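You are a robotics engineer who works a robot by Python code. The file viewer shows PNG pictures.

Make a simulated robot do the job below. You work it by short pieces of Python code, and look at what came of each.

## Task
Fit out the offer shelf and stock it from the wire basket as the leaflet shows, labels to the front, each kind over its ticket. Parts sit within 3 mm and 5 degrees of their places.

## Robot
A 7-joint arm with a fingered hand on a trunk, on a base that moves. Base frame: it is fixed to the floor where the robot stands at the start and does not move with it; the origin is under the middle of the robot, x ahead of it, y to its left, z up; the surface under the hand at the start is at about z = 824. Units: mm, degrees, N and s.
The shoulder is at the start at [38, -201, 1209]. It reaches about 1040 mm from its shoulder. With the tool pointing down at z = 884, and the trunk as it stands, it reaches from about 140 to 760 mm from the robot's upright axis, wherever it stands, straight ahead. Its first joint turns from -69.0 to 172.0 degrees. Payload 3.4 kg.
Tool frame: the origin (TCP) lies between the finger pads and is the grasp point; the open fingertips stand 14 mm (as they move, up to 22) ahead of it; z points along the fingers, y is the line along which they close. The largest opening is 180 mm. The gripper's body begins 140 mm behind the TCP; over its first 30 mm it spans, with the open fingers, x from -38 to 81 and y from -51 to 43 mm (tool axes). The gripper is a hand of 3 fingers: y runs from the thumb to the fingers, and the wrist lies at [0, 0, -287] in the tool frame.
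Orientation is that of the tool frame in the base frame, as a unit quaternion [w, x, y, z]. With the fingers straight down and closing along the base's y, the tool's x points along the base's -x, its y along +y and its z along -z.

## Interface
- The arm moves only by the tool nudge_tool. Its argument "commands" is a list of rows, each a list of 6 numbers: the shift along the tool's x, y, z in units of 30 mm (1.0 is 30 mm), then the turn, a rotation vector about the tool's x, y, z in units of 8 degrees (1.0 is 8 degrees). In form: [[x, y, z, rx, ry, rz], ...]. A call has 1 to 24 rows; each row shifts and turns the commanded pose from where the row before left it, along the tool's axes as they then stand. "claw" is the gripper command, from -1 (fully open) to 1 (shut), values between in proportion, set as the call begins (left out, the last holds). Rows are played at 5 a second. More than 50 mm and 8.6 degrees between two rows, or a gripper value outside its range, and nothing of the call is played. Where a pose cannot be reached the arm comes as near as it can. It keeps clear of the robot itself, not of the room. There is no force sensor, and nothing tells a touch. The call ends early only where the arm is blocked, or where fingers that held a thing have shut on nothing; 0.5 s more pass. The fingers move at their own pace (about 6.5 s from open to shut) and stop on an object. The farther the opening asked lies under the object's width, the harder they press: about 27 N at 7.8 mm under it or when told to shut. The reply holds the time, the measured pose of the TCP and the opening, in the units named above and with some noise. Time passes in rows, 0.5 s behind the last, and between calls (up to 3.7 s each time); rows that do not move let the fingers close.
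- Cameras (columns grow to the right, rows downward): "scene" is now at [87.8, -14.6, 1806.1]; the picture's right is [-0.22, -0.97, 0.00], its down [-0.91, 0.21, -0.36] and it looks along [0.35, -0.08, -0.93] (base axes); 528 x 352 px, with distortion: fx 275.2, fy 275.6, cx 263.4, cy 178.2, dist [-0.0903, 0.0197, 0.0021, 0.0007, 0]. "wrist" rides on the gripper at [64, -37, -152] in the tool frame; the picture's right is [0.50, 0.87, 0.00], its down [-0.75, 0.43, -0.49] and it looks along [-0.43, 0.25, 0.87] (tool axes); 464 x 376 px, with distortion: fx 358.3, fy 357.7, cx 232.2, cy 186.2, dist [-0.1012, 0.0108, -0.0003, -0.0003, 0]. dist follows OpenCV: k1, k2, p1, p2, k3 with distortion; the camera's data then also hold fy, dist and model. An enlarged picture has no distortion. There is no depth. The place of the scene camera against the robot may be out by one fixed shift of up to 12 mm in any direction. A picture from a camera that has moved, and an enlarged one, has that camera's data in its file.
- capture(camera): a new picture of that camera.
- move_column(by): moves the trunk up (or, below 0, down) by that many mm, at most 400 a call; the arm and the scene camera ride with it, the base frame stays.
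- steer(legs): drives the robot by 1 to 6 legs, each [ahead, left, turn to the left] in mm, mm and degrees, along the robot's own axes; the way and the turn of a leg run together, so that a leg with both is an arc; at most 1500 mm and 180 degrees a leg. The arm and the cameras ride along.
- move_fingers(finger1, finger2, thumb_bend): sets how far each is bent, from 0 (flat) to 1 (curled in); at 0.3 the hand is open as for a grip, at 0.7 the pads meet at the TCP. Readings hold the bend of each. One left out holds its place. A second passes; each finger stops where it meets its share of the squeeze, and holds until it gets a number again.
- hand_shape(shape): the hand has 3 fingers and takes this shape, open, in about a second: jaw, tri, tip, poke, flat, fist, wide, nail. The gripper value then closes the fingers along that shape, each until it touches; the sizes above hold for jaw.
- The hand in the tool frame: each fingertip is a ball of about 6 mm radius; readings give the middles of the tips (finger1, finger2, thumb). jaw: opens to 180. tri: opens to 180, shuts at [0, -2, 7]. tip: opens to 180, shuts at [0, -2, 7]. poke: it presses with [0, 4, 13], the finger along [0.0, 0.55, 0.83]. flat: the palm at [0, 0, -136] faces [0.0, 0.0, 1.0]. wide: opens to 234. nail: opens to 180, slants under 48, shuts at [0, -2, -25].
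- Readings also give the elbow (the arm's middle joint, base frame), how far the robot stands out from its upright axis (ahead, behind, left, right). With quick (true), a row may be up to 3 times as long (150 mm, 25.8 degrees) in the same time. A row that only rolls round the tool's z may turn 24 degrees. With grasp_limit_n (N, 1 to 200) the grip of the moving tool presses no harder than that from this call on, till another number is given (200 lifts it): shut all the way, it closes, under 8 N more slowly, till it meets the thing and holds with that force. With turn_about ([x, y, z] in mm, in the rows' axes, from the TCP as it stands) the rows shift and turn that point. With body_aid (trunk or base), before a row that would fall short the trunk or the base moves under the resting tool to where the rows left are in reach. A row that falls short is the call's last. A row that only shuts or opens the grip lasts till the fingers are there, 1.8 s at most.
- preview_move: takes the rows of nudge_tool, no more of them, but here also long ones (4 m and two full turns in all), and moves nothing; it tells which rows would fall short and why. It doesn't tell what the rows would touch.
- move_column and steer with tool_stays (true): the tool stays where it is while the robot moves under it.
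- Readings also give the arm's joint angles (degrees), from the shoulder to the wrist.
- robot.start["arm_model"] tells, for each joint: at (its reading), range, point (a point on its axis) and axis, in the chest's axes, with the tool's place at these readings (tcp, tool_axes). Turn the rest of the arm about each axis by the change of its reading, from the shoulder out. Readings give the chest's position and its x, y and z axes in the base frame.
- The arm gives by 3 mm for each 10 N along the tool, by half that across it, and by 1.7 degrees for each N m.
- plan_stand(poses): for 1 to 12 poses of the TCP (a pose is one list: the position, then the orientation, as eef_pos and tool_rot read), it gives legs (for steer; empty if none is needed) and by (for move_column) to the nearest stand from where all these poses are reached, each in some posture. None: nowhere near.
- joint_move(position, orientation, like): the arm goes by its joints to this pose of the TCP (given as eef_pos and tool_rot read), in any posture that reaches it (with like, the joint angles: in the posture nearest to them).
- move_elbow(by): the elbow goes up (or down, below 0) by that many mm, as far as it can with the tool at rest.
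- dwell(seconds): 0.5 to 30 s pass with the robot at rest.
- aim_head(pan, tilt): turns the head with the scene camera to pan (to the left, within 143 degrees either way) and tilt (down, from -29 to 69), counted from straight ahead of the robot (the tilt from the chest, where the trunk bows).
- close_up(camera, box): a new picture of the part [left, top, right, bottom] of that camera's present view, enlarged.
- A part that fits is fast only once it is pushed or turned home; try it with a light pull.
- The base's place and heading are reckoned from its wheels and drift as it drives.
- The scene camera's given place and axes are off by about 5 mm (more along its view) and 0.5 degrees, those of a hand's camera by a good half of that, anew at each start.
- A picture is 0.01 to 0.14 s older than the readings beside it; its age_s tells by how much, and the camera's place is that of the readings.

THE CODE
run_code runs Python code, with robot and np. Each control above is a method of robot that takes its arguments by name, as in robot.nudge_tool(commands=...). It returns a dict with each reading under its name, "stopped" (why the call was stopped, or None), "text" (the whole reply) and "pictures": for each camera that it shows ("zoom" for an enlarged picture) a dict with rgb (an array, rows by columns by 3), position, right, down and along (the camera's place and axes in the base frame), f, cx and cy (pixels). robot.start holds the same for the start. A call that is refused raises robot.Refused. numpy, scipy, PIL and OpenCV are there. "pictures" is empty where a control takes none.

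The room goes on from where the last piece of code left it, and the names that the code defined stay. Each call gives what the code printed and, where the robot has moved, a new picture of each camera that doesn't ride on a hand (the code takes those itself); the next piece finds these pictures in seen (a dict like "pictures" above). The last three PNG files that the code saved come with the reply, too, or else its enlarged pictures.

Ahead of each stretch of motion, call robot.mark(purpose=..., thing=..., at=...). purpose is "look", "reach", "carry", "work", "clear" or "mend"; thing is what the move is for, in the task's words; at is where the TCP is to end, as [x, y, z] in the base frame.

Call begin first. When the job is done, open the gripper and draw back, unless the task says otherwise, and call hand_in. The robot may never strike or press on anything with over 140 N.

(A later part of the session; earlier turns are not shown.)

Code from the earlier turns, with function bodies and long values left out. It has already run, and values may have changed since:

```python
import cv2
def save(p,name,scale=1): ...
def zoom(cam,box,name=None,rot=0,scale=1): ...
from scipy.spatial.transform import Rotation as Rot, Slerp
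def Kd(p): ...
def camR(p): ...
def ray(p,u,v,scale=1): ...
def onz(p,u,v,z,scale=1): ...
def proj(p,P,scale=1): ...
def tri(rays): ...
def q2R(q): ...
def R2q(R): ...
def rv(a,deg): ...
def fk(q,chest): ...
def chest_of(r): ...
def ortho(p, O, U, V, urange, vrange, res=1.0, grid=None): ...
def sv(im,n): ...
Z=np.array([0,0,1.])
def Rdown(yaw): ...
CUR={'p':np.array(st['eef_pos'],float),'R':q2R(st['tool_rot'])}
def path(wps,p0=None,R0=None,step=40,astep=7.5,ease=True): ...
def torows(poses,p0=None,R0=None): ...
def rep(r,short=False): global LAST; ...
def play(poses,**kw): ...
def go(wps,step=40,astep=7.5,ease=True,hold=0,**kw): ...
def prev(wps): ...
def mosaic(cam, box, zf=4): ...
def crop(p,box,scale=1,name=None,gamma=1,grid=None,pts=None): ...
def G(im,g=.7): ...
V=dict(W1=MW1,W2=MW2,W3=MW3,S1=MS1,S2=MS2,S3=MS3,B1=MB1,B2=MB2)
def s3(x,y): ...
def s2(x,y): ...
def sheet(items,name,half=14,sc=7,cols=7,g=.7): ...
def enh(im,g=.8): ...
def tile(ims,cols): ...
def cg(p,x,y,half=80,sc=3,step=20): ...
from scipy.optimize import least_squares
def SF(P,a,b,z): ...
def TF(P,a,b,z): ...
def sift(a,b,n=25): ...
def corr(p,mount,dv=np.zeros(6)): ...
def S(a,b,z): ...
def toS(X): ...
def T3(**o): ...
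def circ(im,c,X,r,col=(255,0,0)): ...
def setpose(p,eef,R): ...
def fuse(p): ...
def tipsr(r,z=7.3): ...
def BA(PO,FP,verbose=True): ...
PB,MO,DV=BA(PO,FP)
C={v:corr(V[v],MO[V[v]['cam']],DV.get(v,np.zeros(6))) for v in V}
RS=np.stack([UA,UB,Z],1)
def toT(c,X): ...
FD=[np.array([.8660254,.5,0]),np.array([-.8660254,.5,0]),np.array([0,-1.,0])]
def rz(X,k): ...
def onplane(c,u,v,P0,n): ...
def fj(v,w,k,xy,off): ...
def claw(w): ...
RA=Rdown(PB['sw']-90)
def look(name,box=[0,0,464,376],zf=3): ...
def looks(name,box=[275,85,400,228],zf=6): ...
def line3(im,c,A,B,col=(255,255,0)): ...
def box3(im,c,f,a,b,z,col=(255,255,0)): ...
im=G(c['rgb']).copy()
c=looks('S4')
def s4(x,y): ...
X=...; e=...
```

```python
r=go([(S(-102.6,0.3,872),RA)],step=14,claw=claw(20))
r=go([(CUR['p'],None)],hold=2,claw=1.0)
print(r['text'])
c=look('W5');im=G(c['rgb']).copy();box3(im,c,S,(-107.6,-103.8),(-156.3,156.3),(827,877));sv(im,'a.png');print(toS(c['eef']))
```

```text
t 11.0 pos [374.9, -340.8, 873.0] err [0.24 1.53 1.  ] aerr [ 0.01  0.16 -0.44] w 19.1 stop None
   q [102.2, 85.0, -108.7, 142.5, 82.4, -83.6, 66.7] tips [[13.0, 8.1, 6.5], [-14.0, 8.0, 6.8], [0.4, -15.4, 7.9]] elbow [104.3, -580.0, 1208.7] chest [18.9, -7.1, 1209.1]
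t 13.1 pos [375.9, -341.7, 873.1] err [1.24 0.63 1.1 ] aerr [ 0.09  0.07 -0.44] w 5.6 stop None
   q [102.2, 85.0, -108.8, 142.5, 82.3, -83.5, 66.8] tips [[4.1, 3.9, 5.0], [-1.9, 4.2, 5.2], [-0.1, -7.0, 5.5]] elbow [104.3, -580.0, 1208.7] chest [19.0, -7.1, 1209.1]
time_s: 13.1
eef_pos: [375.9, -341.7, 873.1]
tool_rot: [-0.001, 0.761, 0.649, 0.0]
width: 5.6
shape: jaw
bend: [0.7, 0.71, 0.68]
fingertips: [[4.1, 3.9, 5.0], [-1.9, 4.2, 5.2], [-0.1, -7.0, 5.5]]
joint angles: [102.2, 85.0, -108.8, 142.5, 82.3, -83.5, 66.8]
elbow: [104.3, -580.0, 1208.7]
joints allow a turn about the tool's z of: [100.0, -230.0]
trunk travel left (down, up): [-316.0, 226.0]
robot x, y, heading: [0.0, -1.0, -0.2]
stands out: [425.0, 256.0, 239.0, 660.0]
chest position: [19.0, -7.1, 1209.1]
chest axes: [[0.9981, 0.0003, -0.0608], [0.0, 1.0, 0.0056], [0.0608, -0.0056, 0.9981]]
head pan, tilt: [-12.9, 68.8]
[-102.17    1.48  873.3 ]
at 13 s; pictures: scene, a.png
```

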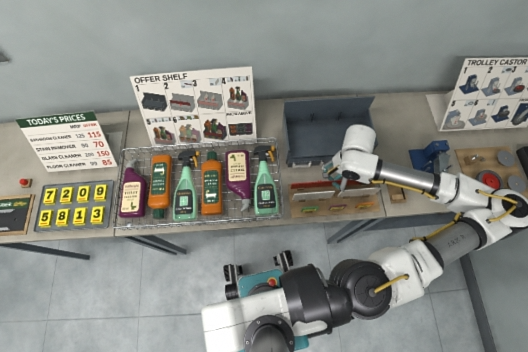

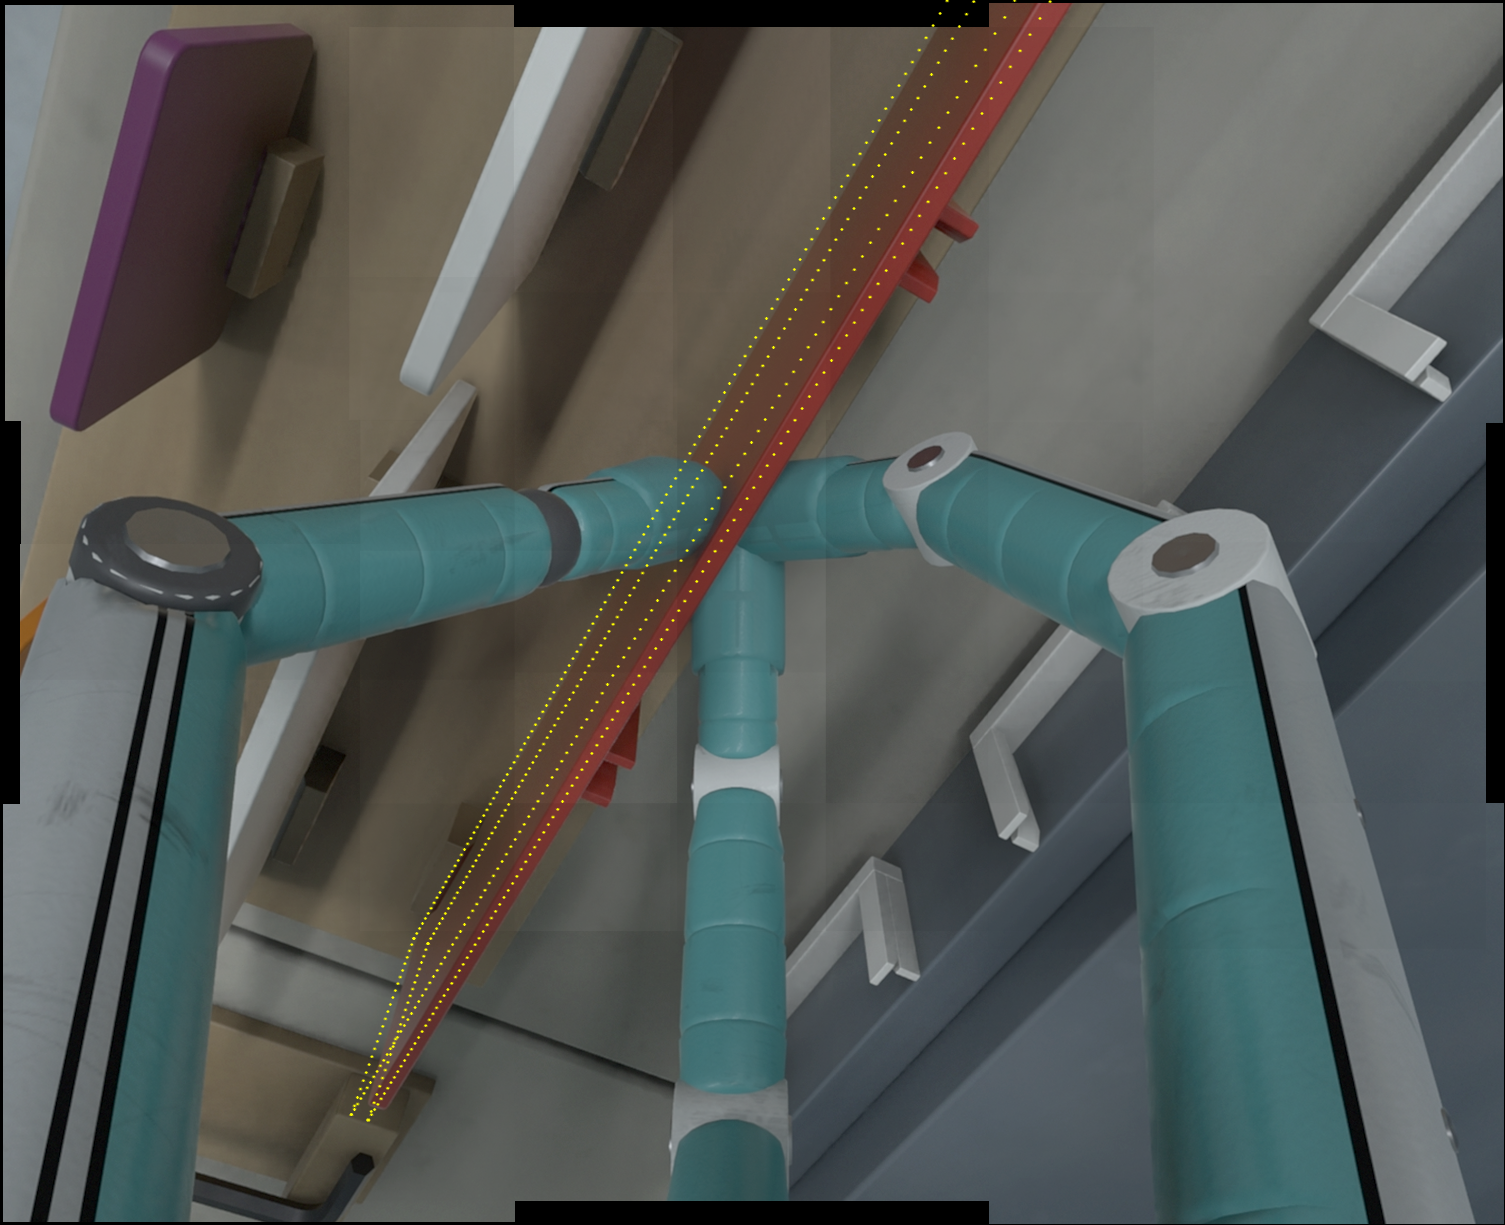

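```python
robot.mark(purpose='carry',thing='front rail of the offer shelf',at=list(S(9.5,0,925)))
r=go([(S(-102.6,0.3,895),RA),(S(-92,0.3,935),RA),(S(-65,0.3,972),RA),(S(-30,0.3,992),RA),(S(9,0.3,994),RA)],step=18)
c=look('W6');im=G(c['rgb']).copy()
def drawshelf(im,c,col=(0,255,0)):
    P=PB
    for s in(1,-1):
        box3(im,c,S,(0,P['D']),(s*P['Wi'],s*P['Wo']),(P['Hd'],P['Hs']),col)
        for t in(1,-1):
            line3(im,c,S(P['asl']+t*P['pi_'],s*(P['Wi']-P['pd']),P['Hp']),S(P['asl']+t*P['pi_'],s*P['Wi'],P['Hp']),col)
            line3(im,c,S(P['D']-P['cd'],s*P['bc']+t*P['ci'],P['Hc']),S(P['D']-P['cd'],s*P['bc']+t*P['cbi'],P['Hd']),col)
    line3(im,c,S(0,-P['Wi'],P['Hd']),S(0,P['Wi'],P['Hd']),col);line3(im,c,S(P['La'],-P['Wl'],P['Hl']),S(P['La'],P['Wl'],P['Hl']),col)
    line3(im,c,S(P['D'],-P['Wo'],P['Hb']),S(P['D'],P['Wo'],P['Hb']),col)
    for k in(-1,0,1):
        for t in(1,-1): line3(im,c,S(P['ha'],k*P['hp']+t*P['hwo'],P['hz']),S(P['ha'],k*P['hp']+t*P['hwo'],P['hbz']),col)
drawshelf(im,c);sv(im,'a.png');print(toS(c['eef']))
c=looks('S6');q=crop(c,[0,100,776,700],2,None,.75);im=q['rgb'].copy();drawshelf(im,q);sv(im,'b.png')
```

```text
t 16.1 pos [486.3, -359.8, 995.5] err [ 1.31 -0.7   1.5 ] aerr [ 0.17  0.15 -0.44] w 5.6 stop None
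   q [115.9, 72.1, -103.4, 121.7, 99.9, -93.5, 58.0] tips [[4.1, 3.9, 5.0], [-1.9, 4.2, 5.2], [-0.1, -7.0, 5.5]] elbow [176.7, -554.4, 1258.1] chest [20.9, -6.8, 1209.9]
[  9.84  -0.84 995.73]
at 16 s; pictures: scene, a.png, b.png
```

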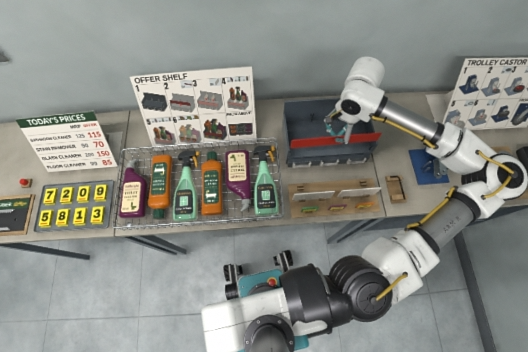

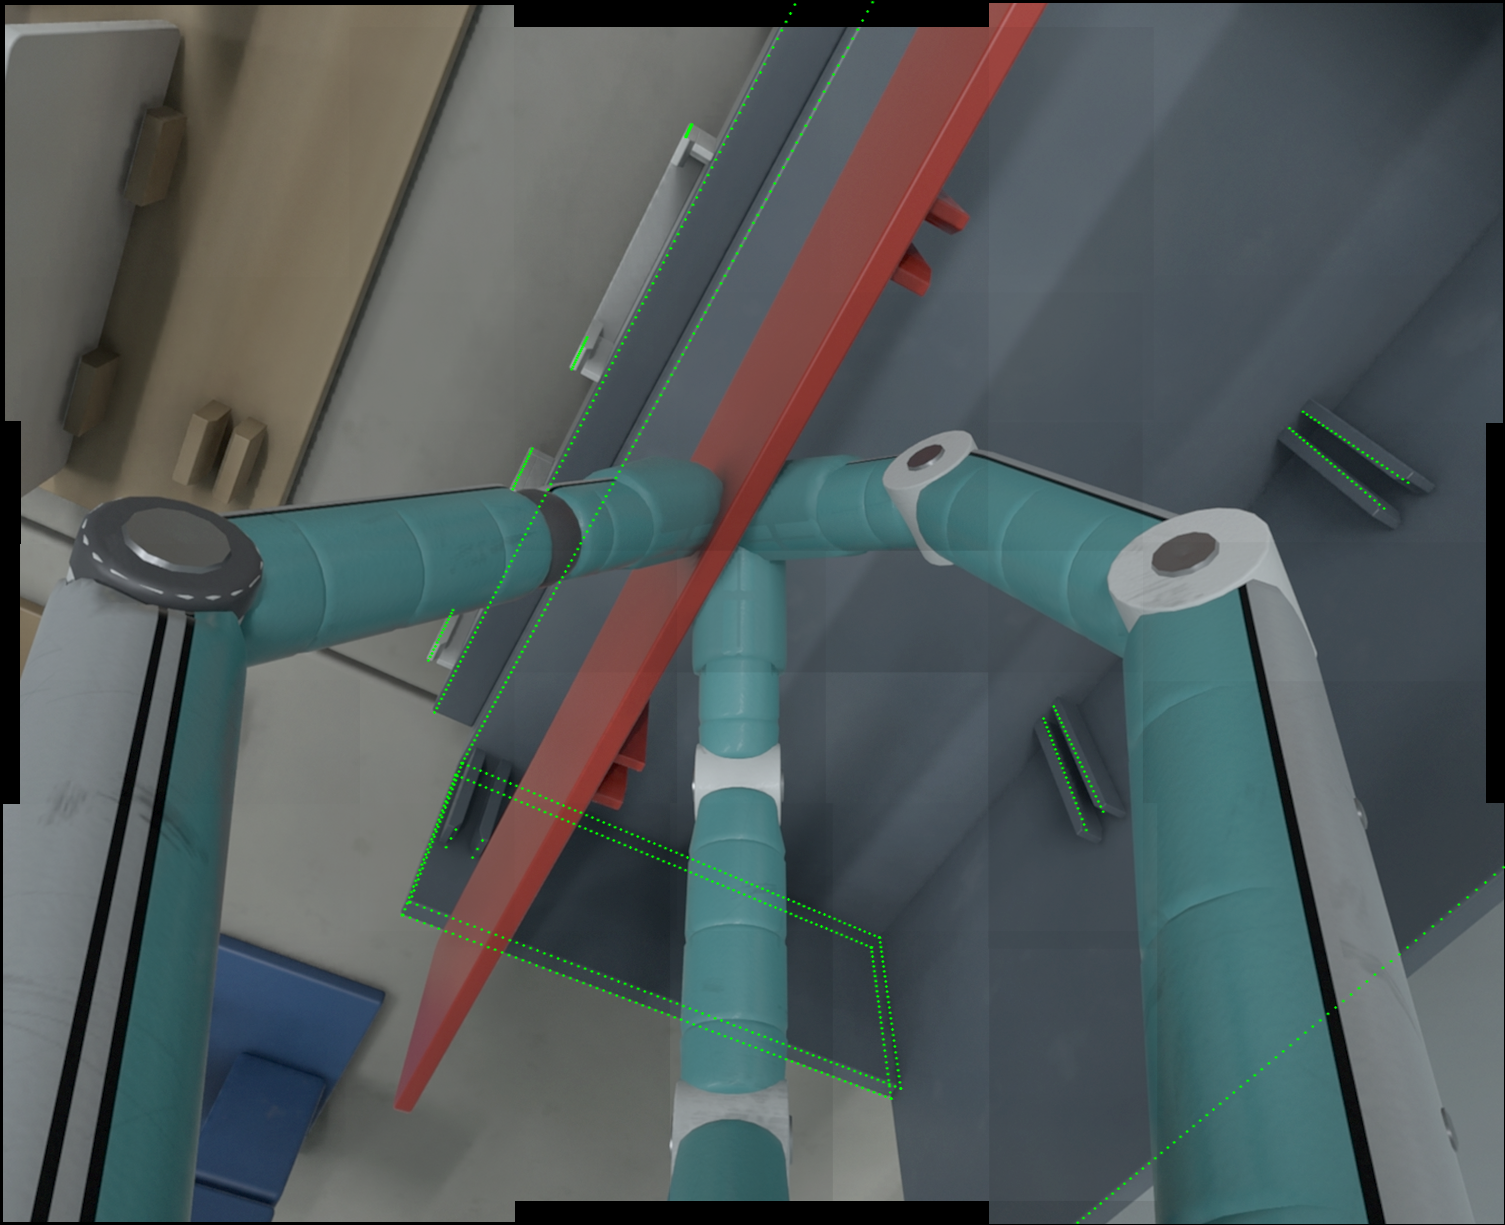

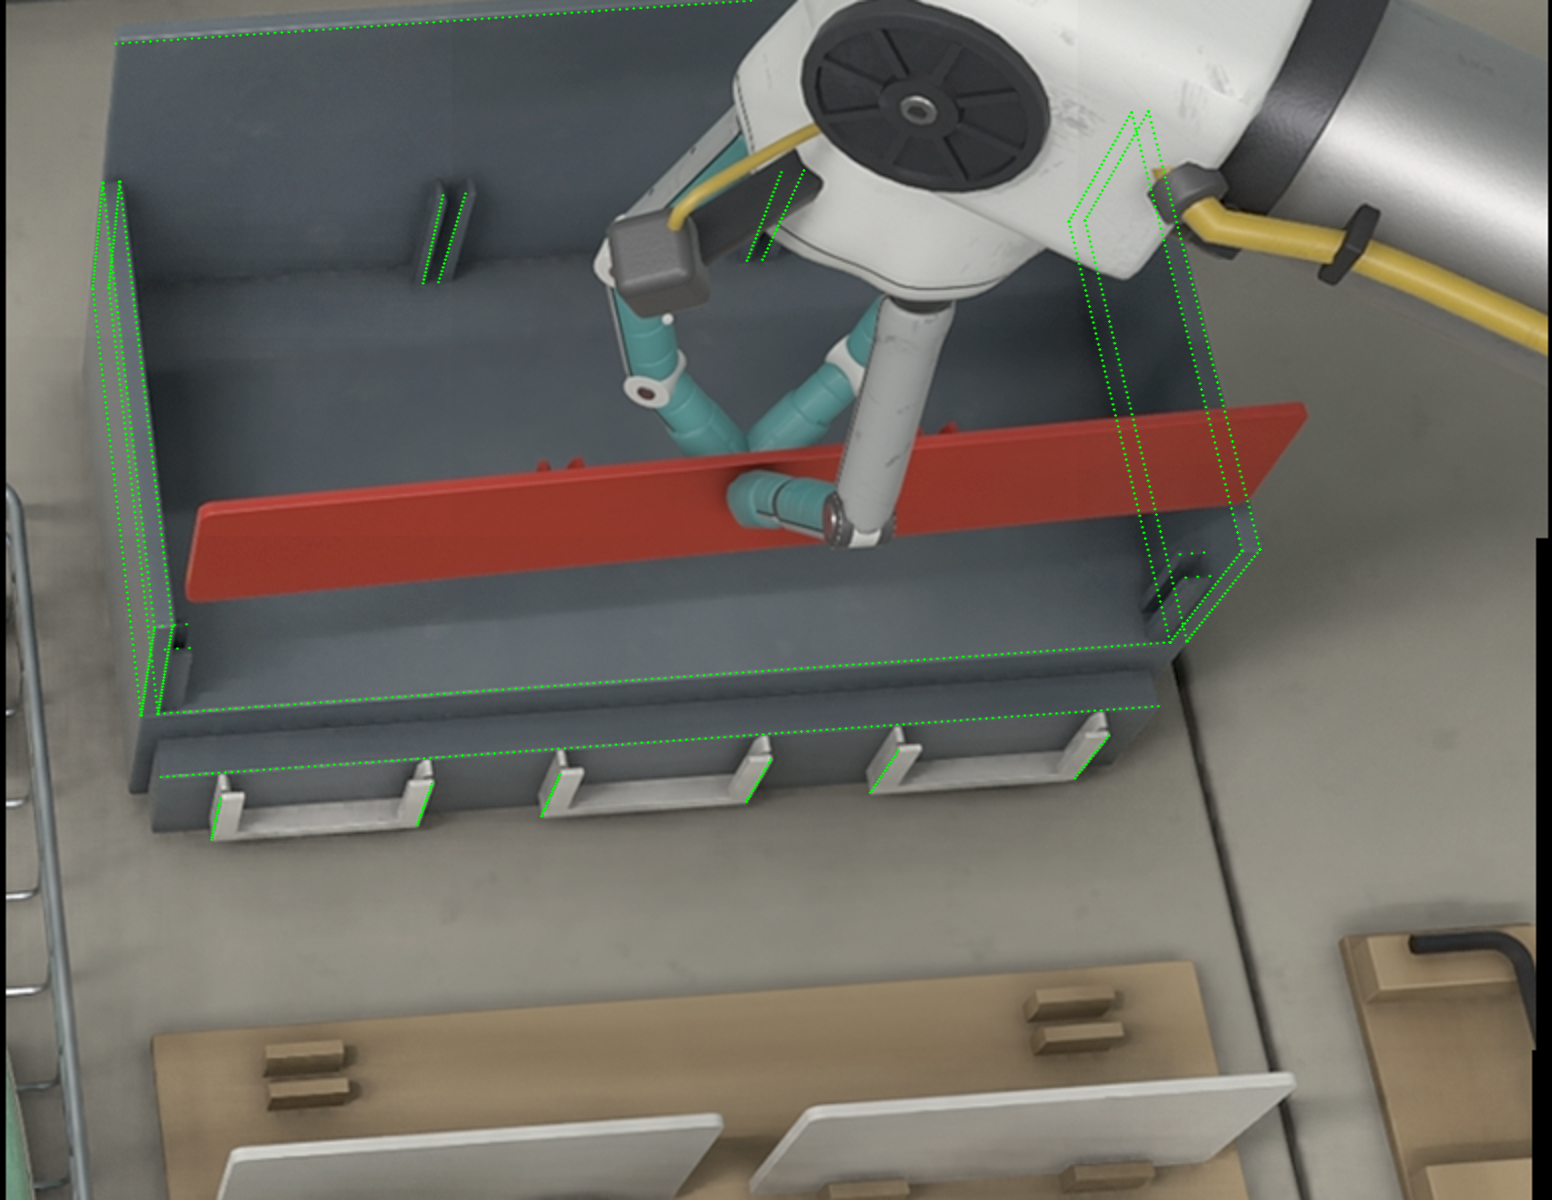

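```python
from scipy.spatial import ConvexHull
from scipy.ndimage import map_coordinates,gaussian_filter,gaussian_filter1d
def plateV(L,H,t,r):
    P=[]
    for sb,sz,a0 in((1,1,0),(-1,1,90),(-1,-1,180),(1,-1,270)):
        for a in np.radians(a0+np.linspace(0,90,5)): P.append((sb*(L/2-r)+r*np.cos(a),sz*(H/2-r)+r*np.sin(a)))
    return np.array([(s*t/2,b,z) for s in(1,-1) for b,z in P])
def poseS(x): return S(*x[:3]),RS@Rot.from_euler('ZYX',[x[5],x[4],x[3]],degrees=True).as_matrix()
def sc_red(im): f=im.astype('f4');return (f[...,0]-f[...,1])/(f.sum(2)+20)*300
def sc_white(im): f=im.astype('f4');return np.log(f.min(2)+10)*60
def teal(im):
    f=im.astype('f4');return ((f[...,1]>1.45*f[...,0])&(f[...,2]>1.45*f[...,0])&(f[...,2]<1.2*f[...,1])&(f[...,2]>.85*f[...,1])).astype('f4')
def hullsamples(uv,step):
    h=ConvexHull(uv);P=uv[h.vertices];Q=np.roll(P,-1,0);L=np.linalg.norm(Q-P,axis=1);cs=np.r_[0,np.cumsum(L)]
    s=np.arange(0,cs[-1],step);i=np.searchsorted(cs,s,'right')-1;T=(Q-P)[i]/L[i,None]
    return P[i]+T*(s-cs[i])[:,None],np.c_[T[:,1],-T[:,0]]
def hulldist(uv,E):
    eq=ConvexHull(uv).equations;return (E@eq[:,:2].T+eq[:,2]).max(1)
def fitplate(views,x0,dims,score,fitdims=False,ks=(14,8,4,3),name='a.png',prior=(10,10,10,5,5,5),thr=1.5,shape=plateV):
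    x=np.r_[x0,dims].astype(float);xi=x.copy();cs=[C[v] for v in views]
    SC=[gaussian_filter(score(c['rgb']),.8) for c in cs];BAD=[cv2.dilate(np.maximum(cv2.erode(teal(c['rgb']),np.ones((3,3))),(c['rgb'].sum(2)==0).astype('f4')),np.ones((7,7))) for c in cs]
    def W(x): p,R=poseS(x);return shape(*x[6:])@R.T+p
    for k in ks:
        ES=[]
        for c,sc,bad in zip(cs,SC,BAD):
            kk=k if c['cam']=='wrist' else max(2.5,k/2)
            P,N=hullsamples(proj(c,W(x)),6 if c['cam']=='wrist' else 3);t=np.arange(-kk-1,kk+1.01,.25)
            X=P[:,None]+N[:,None]*t[None,:,None];pr=map_coordinates(sc,[X[...,1],X[...,0]],order=1)
            g=-gaussian_filter1d(pr,3,axis=1,order=1)*4;j=g.argmax(1);E=X[np.arange(len(P)),j]
            ok=(j>2)&(j<len(t)-3)&(g.max(1)>thr)&(map_coordinates(bad,[E[:,1],E[:,0]],order=0,cval=1)<.5);ES.append(E[ok])
        def res(y):
            xx=np.r_[y,x[len(y):]];Wv=W(xx)
            return np.concatenate([hulldist(proj(c,Wv),E) for c,E in zip(cs,ES)]+[(xx[:6]-xi[:6])/prior,(xx[6:]-xi[6:])/3])
        s=least_squares(res,x if fitdims else x[:6],loss='cauchy',f_scale=max(.8,k/4));x[:len(s.x)]=s.x
    print('pose',x[:6],'dims',x[6:],'n',[len(E) for E in ES],'med',[round(float(np.median(np.abs(hulldist(proj(c,W(x)),E)))),2) for c,E in zip(cs,ES) if len(E)])
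    if name:
        T=[]
        for c,E in zip(cs,ES):
            uv=proj(c,W(x));lo=np.maximum(uv.min(0)-25,0).astype(int);hi=np.minimum(uv.max(0)+25,c['rgb'].shape[1::-1]).astype(int);sc=760/max(hi-lo)
            q=crop(c,[*lo,*hi],sc);im=G(q['rgb']).copy()
            for u in hullsamples(proj(q,W(x)),7)[0]: cv2.circle(im,(int(u[0]*8),int(u[1]*8)),6,(255,255,0),-1,cv2.LINE_AA,3)
            T.append(im)
        sv(tile(T,2),name)
    return x
xr=fitplate(['W2','S2','W3','S3'],[-105.7,0,852,0,0,0],[311,50,3.6,3],sc_red,True,ks=(6,4,3),name='b.png')
RAIL=xr[6:]
x=fitplate(['W6','S6'],[8,-1,974,0,0,1.5],RAIL,sc_red,ks=(20,12,6,3))
def ends(x):
    p,R=poseS(x)
    for sb in(1,-1): print('end',sb,'bottom',toS(p+R@[0,sb*x[6]/2,-x[7]/2]),'top',toS(p+R@[0,sb*x[6]/2,x[7]/2]))
ends(x)
```

```text
pose [-105.81    0.46  852.54   -0.14    0.98   -0.08] dims [312.05  45.46   3.42   3.06] n [296, 340, 290, 342] med [0.26, 0.25, 0.24, 0.26]
pose [  7.53  -1.7  976.25   0.84   4.04   1.97] dims [312.05  45.46   3.42   3.06] n [364, 360] med [0.23, 0.6]
end 1 bottom [  0.71 154.49 955.85] top [   3.93  153.94 1001.18]
end -1 bottom [  11.13 -157.35  951.31] top [  14.35 -157.9   996.64]
at 16 s; pictures: b.png, a.png
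```

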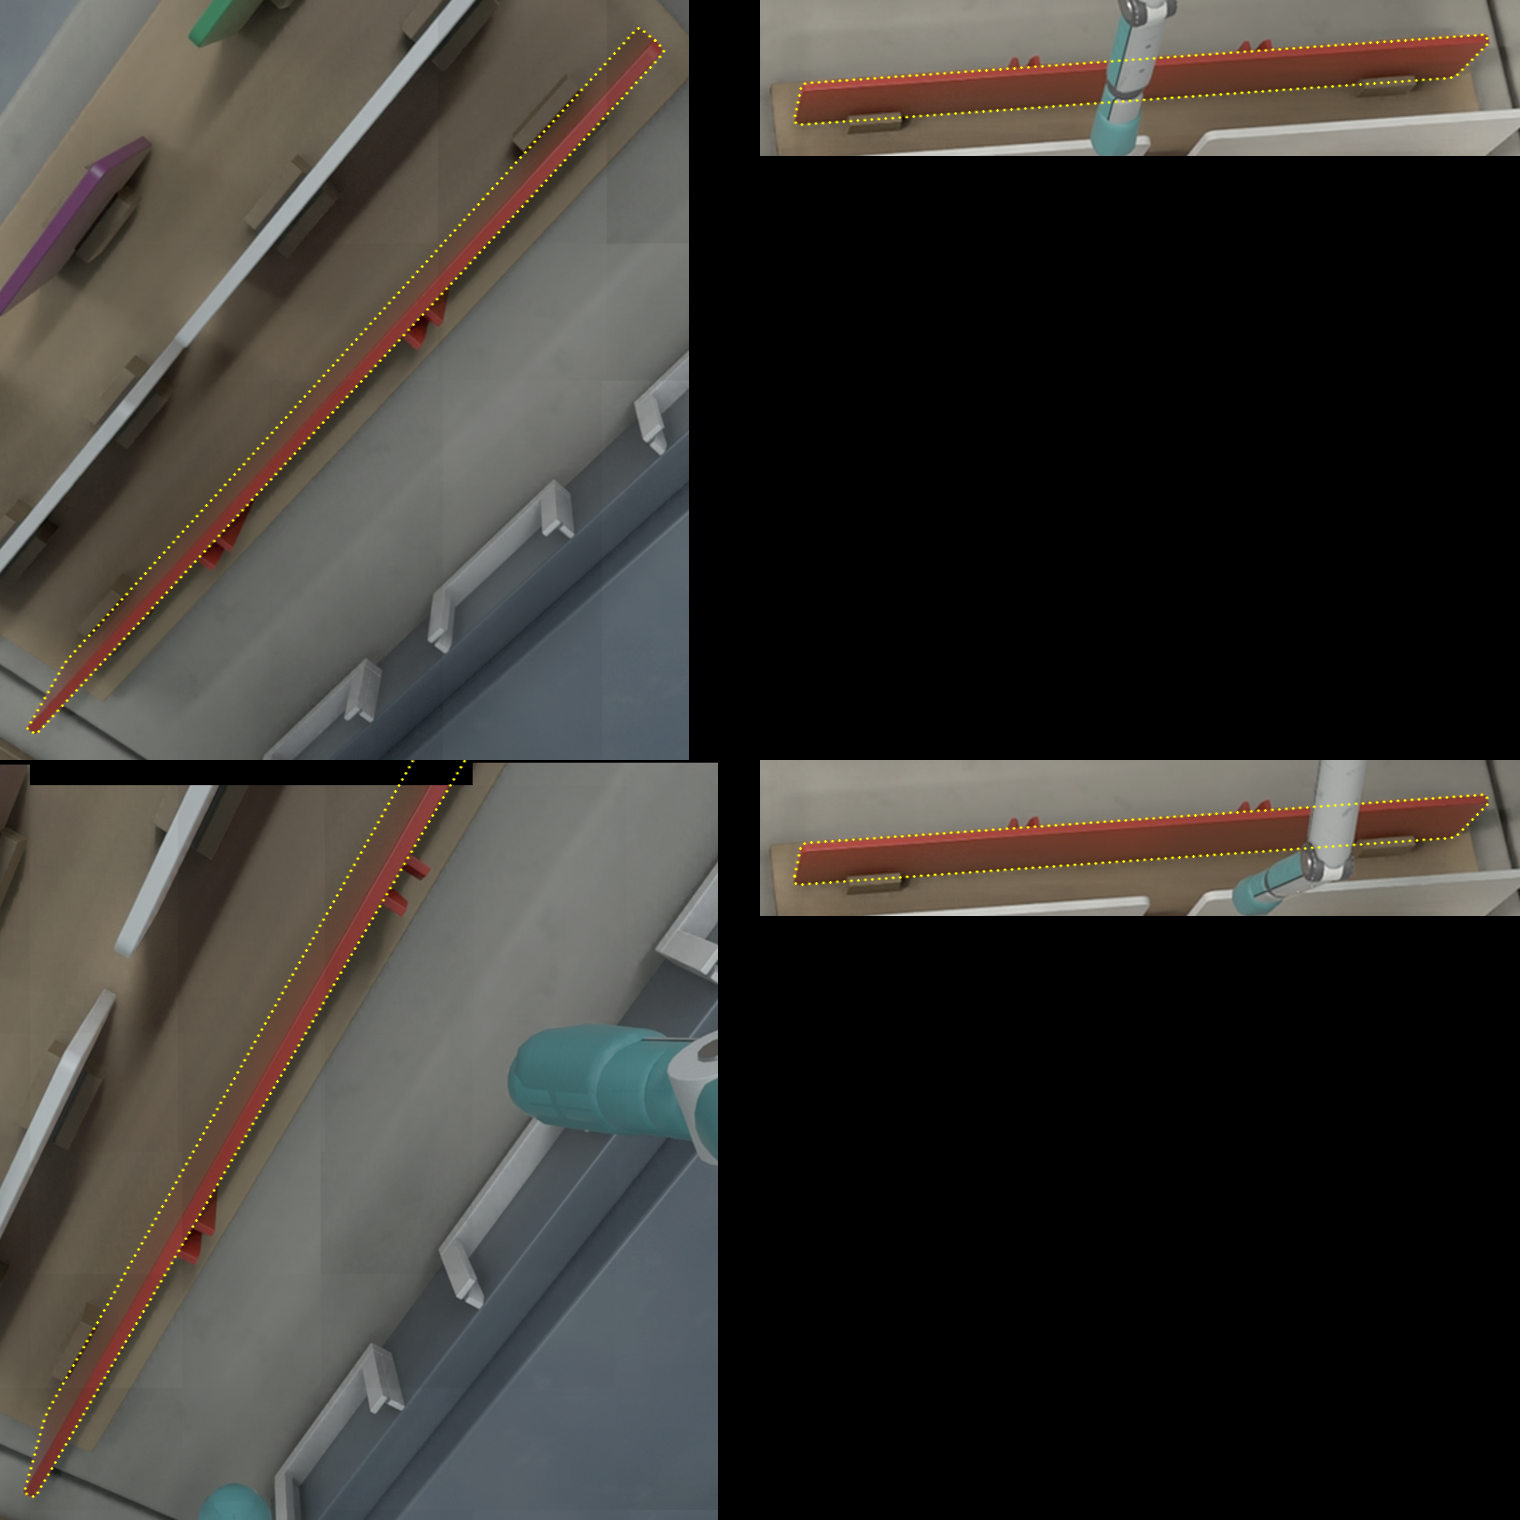

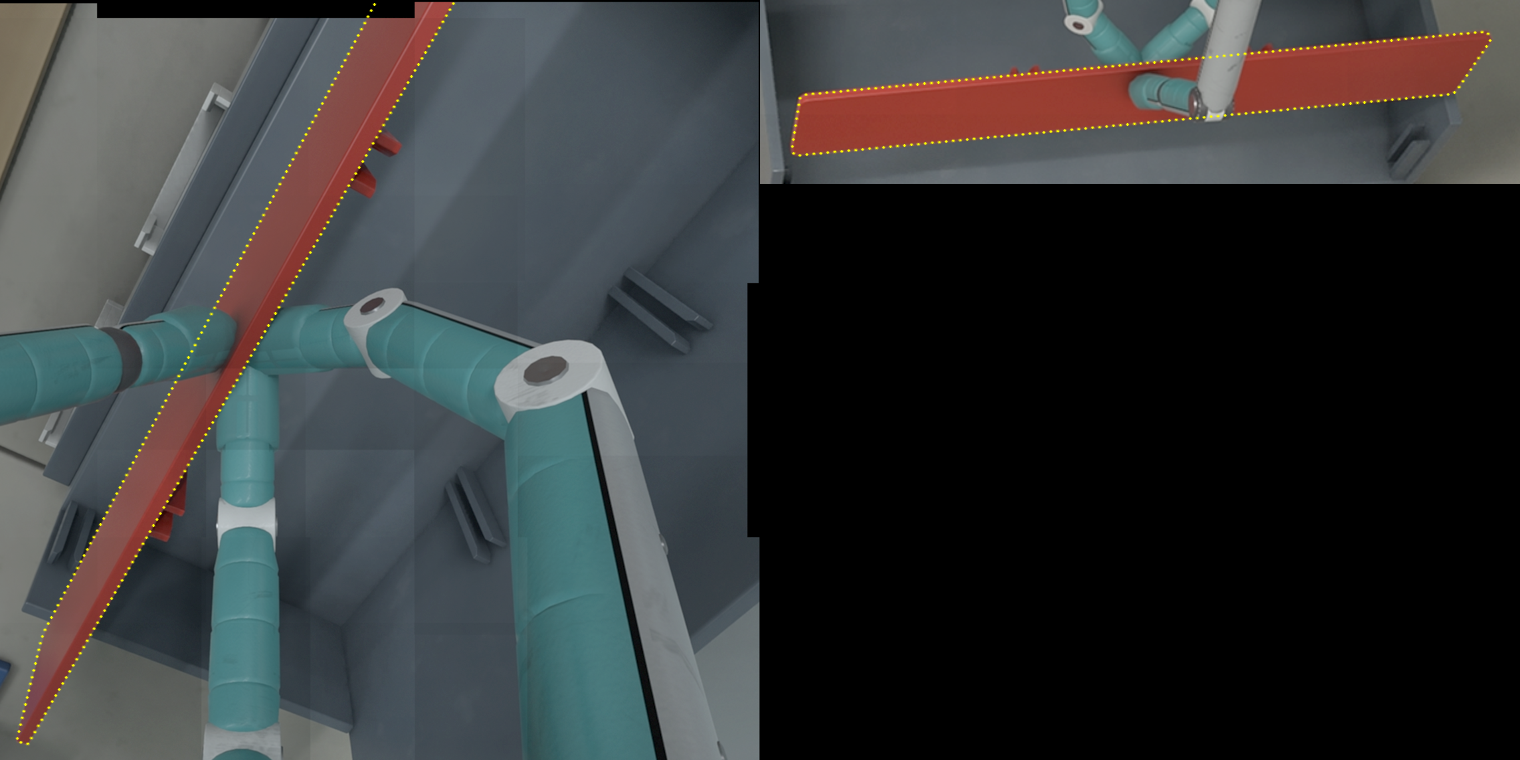

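```python
def shelf_edges():
    P=PB;E=[]
    for s in(1,-1):
        E+=[((0,s*P['Wo'],P['Hs']),(P['D'],s*P['Wo'],P['Hs'])),((0,s*P['Wo'],P['Hd']),(0,s*P['Wo'],P['Hs'])),((P['La'],s*P['Wl'],P['Hl']),(0,s*P['Wl'],P['Hl'])),((P['D'],s*P['Wo'],P['Hs']),(P['D'],s*P['Wo'],P['Hb']))]
        for t in(1,-1): E.append(((P['D']-P['cd'],s*P['bc']+t*P['ci'],P['Hc']),(P['D']-P['cd'],s*P['bc']+t*P['cbi'],P['Hd'])))
    E+=[((P['La'],-P['Wl'],P['Hl']),(P['La'],P['Wl'],P['Hl'])),((0,-P['Wi'],P['Hd']),(0,P['Wi'],P['Hd'])),((P['D']+P['tb'],-P['Wo'],P['Hb']),(P['D']+P['tb'],P['Wo'],P['Hb']))]
    for k in(-1,0,1):
        b=k*P['hp'];E.append(((P['ha'],b-P['hwo'],P['hbz']),(P['ha'],b+P['hwo'],P['hbz'])))
        for t in(1,-1): E+=[((P['ha'],b+t*P['hwo'],P['hz']),(P['ha'],b+t*P['hwo'],P['hbz'])),((P['ha'],b+t*P['hwi'],P['hz']),(P['ha'],b+t*P['hwi'],P['hbz']+4)),((P['ha'],b+t*P['hwo'],P['hbz']),(P['La'],b+t*P['hwo'],P['hbz']))]
    return E
def colourful(im):
    f=im.astype('f4')+4;return (f.max(2)/f.min(2)>1.75).astype('f4')
def locw(v,extra=[]):
    base=corr(V[v],MO['wrist']);g=gaussian_filter(np.log(base['rgb'].astype('f4').mean(2)+8)*60,.8)
    bad=cv2.dilate(np.maximum(cv2.erode(np.maximum(teal(base['rgb']),colourful(base['rgb'])),np.ones((7,7))),(base['rgb'].sum(2)==0).astype('f4')),np.ones((17,17)))
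    X=[];D=[]
    for a,b in shelf_edges()+extra:
        A,B=S(*a),S(*b);L=np.linalg.norm(B-A);n=int(min(30,max(4,L/2)))
        for t in np.linspace(.1,.9,n):X.append(A+t*(B-A));D.append((B-A)/L)
    X=np.array(X);D=np.array(D);k=(X-base['position'])@base['along']>40;X=X[k];D=D[k];dv=np.zeros(6)
    for kk in(7,4,2.5):
        c=corr(V[v],MO['wrist'],dv);P=proj(c,X);T=proj(c,X+D)-P;T/=np.linalg.norm(T,axis=1)[:,None];N=np.c_[T[:,1],-T[:,0]]
        t=np.arange(-kk-1,kk+1.01,.25);Y=P[:,None]+N[:,None]*t[None,:,None];gr=np.abs(gaussian_filter1d(map_coordinates(g,[Y[...,1],Y[...,0]],order=1),3,axis=1,order=1))*4
        j=gr.argmax(1);E=Y[np.arange(len(P)),j];ok=(j>2)&(j<len(t)-3)&(gr.max(1)>2.5)&(map_coordinates(bad,[E[:,1],E[:,0]],order=0,cval=1)<.5)
        if ok.sum()<10: print('few');break
        f=lambda d:np.r_[((proj(corr(V[v],MO['wrist'],d),X[ok])-E[ok])*N[ok]).sum(1)/1.5,d/([.8]*3+[.15]*3)]
        dv=least_squares(f,dv,loss='cauchy',f_scale=kk/4).x
    DV[v]=dv;C[v]=corr(V[v],MO['wrist'],dv);print('loc',v,dv,ok.sum(),'eef',toS(C[v]['eef']))
def locs(v,ref='S3'):
    P=PB;X=[S(P['ha'],k*P['hp']+t*P['hwo'],P['hbz']) for k in(-1,0,1) for t in(1,-1)]+[S(P['La'],P['Wl'],P['zt']),S(0,P['Wo'],P['zt']),S(P['La'],-P['Wl'],P['Hl']),S(P['D'],P['Wo'],P['Hb']),S(P['D'],-P['Wo'],P['Hb']),TF(P,P['tD'],P['tL'],P['tz']),TF(P,-P['tD'],P['tL'],P['tz']),TF(P,-P['tD'],-P['tL'],P['tz'])]
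    c=corr(V[v],MO['scene']);ga=cv2.cvtColor(C[ref]['rgb'],7).astype('f4');gb=cv2.cvtColor(c['rgb'],7).astype('f4');O=[];XX=[]
    for x in X:
        a=proj(C[ref],x)[0];b=proj(c,x)[0];s=4
        A=cv2.warpAffine(ga,np.array([[s,0,s*(9-a[0])],[0,s,s*(9-a[1])]]),(18*s,18*s),flags=cv2.INTER_CUBIC);B=cv2.warpAffine(gb,np.array([[s,0,s*(17-b[0])],[0,s,s*(17-b[1])]]),(34*s,34*s),flags=cv2.INTER_CUBIC)
        if A.std()<2 or B.std()<2: continue
        _,m,_,l=cv2.minMaxLoc(cv2.matchTemplate(B,A,cv2.TM_CCOEFF_NORMED))
        if m>.95:O.append(b+np.array(l)/s-8);XX.append(x)
    if len(O)<2: print('few');return
    f=lambda d:np.r_[(proj(corr(V[v],MO['scene'],d),XX)-O).ravel()/.4,d/([2]*3+[.1]*3)]
    dv=least_squares(f,np.zeros(6),loss='soft_l1').x;DV[v]=dv;C[v]=corr(V[v],MO['scene'],dv);print('loc',v,len(O),'shift px',np.median(O-proj(c,XX),0))
locw('W6');locs('S6')
x=fitplate(['W6','S6'],x[:6],RAIL,sc_red,True,ks=(6,4,3),name=None);ends(x)
```

```text
loc W6 [-0.24 -0.16 -0.37 -0.09 -0.38  0.05] 332 eef [  9.63  -1.04 995.36]
loc S6 10 shift px [1. 0.]
pose [  7.07  -0.6  977.38   0.98   2.8    2.06] dims [311.88  49.06   3.07   5.27] n [365, 363] med [0.19, 0.23]
end 1 bottom [  0.38 155.6  955.55] top [   2.8   154.84 1004.55]
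end -1 bottom [  11.33 -156.05  950.21] top [  13.75 -156.8   999.21]
at 16 s; pictures: none, as the robot has not moved
```

```python
RAIL=np.array([312,48,3.2,4])
def retarget(xnow,xgoal):
    p0,R0=poseS(xnow);p1,R1=poseS(xgoal);dR=R1@R0.T
    return p1+dR@(CUR['p']-p0),dR@CUR['R']
xn=[7.3,-1.0,977,.9,3.2,2.0]
r=go([retarget(xn,[8.1,0,969,0,0,0]),retarget(xn,[8.1,0,945,0,0,0])],step=7,astep=1.5)
look('W7');looks('S7');locw('W7');locs('S7')
x=fitplate(['W7','S7'],[8.1,0,945,0,0,0],RAIL,sc_red,False,ks=(14,8,4,3),name=None);ends(x)
im=G(C['W7']['rgb']).copy();drawshelf(im,C['W7']);sv(im,'a.png');crop(C['S7'],[0,200,776,600],2,'b.png',.7);
```

```text
t 17.9 pos [486.0, -359.7, 969.5] err [ 0.93 -1.81  7.45] aerr [ 0.15 -0.52 -0.18] w 5.6 stop None
   q [113.0, 74.1, -104.5, 126.0, 93.1, -89.4, 62.0] tips [[4.1, 3.9, 5.0], [-1.9, 4.2, 5.2], [-0.1, -7.0, 5.5]] elbow [163.9, -560.2, 1249.5] chest [20.0, -6.1, 1210.6]
loc W7 [ 0.53  2.4  -1.85 -1.   -0.31 -0.17] 304 eef [  9.72   1.54 967.8 ]
loc S7 10 shift px [1.12 0.  ]
pose [  7.56   1.52 953.81   4.04  -1.14   0.36] dims [312.   48.    3.2   4. ] n [350, 340] med [0.28, 0.77]
end 1 bottom [  6.84 158.82 940.85] top [  5.91 155.44 988.72]
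end -1 bottom [   9.22 -152.4   918.89] top [   8.29 -155.78  966.77]
at 18 s; pictures: scene, a.png, b.png
```

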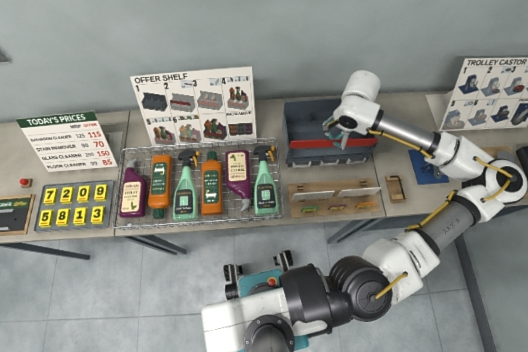

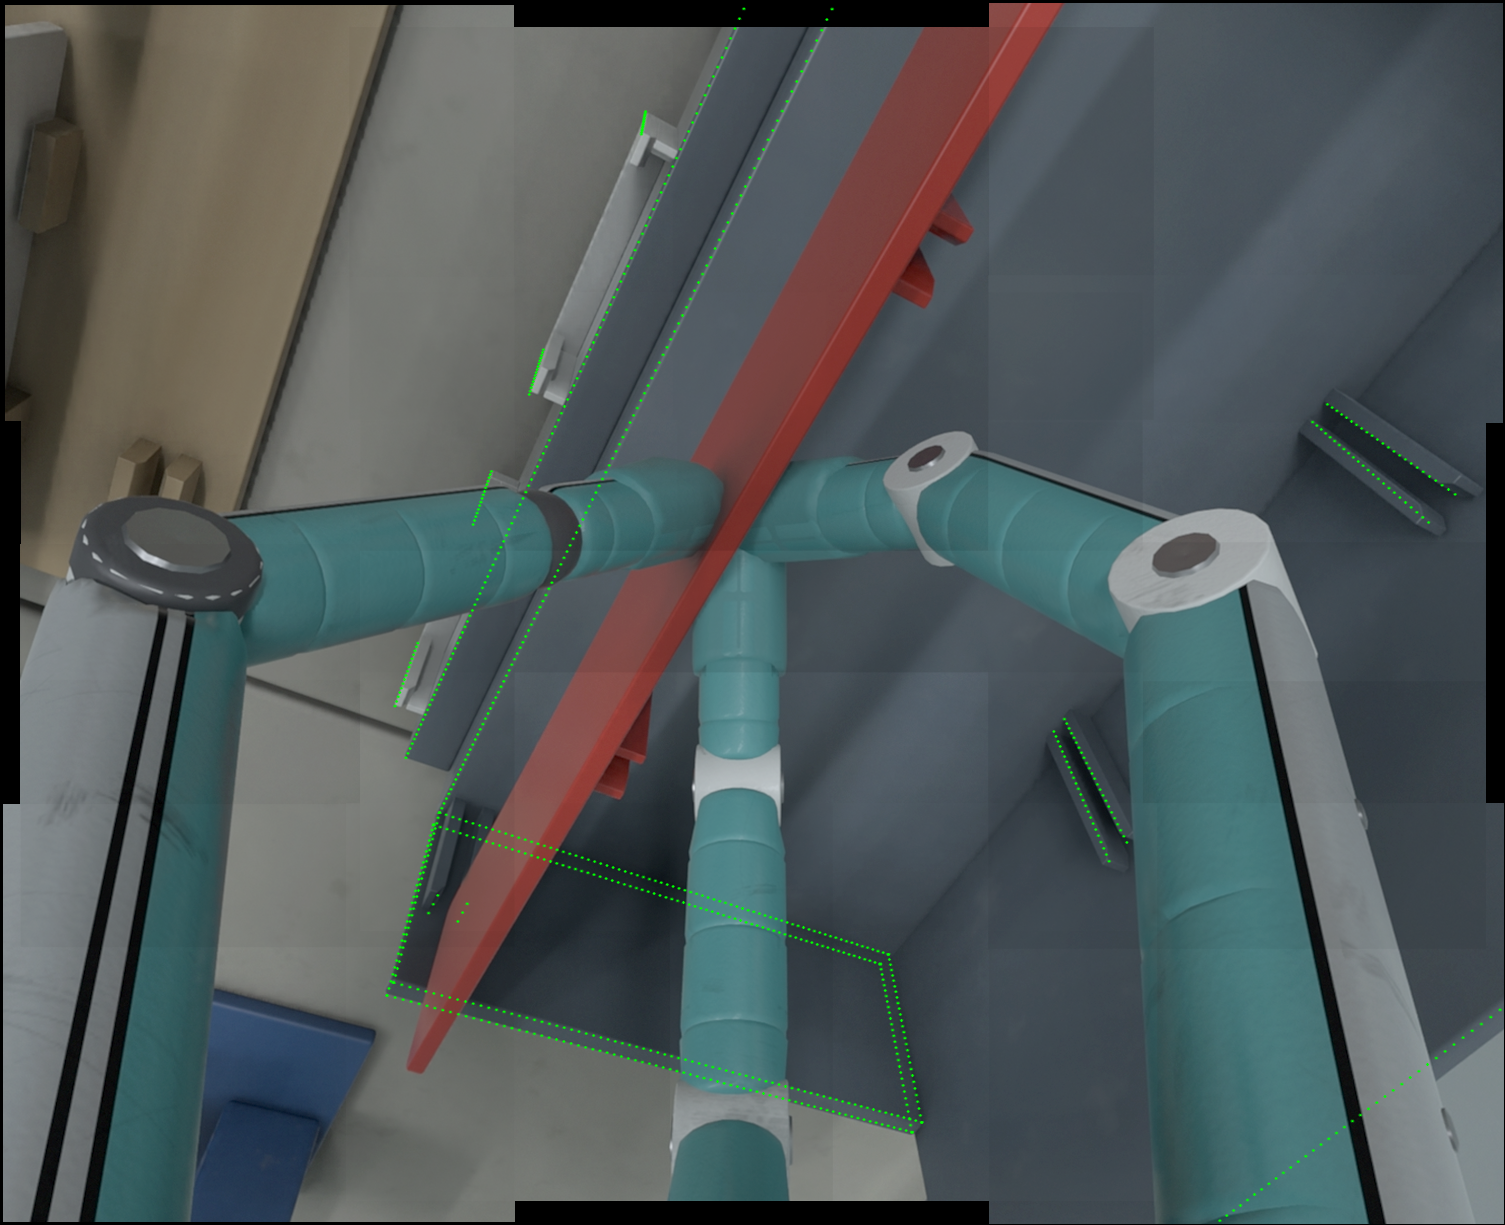

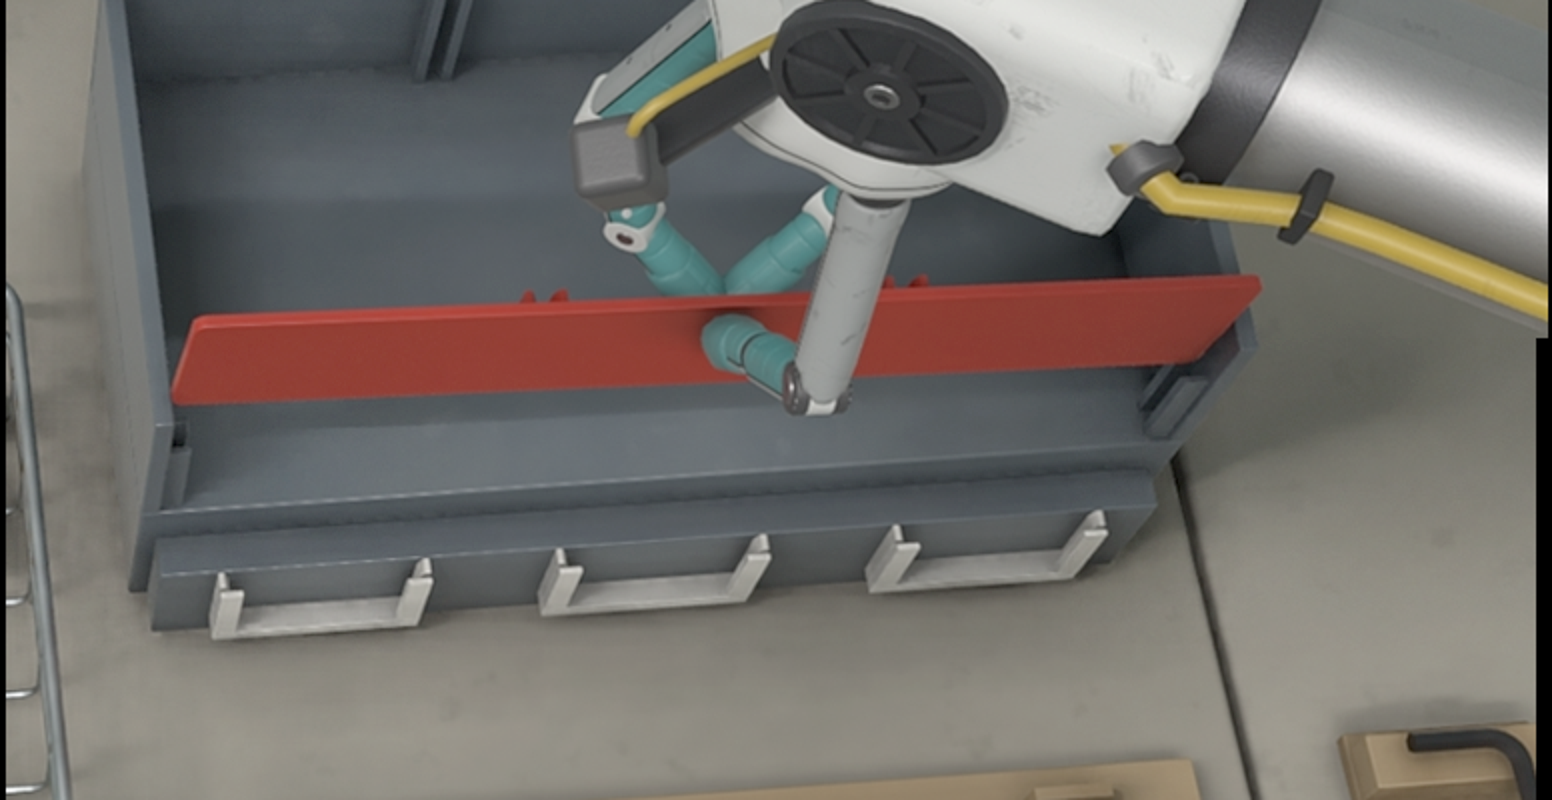

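```python
z7=zoom('wrist',[105,245,182,308]);
q1=crop(C['S7'],[50,360,150,460],7);q2=crop(C['S7'],[550,330,650,430],7)
T=[]
for q in(q1,q2):
    im=enh(q['rgb'],.7).copy();T.append(im)
T.append(cv2.resize(enh(z7['rgb'],.6),None,fx=1.6,fy=1.6,interpolation=cv2.INTER_CUBIC))
q=crop(C['W7'],[350,780,600,1090],2.2);im=enh(q['rgb'],.6).copy();drawshelf(im,q);T.append(im)
sv(tile(T,2),'a.png')
print(V['W7']['raw'][0],V['W7']['raw'][2],CUR['p'])
```

```text
[ 484.72 -361.07  969.81] [ 486.  -359.7  969.5] [ 485.07 -357.89  962.05]
at 18 s; pictures: a.png
```

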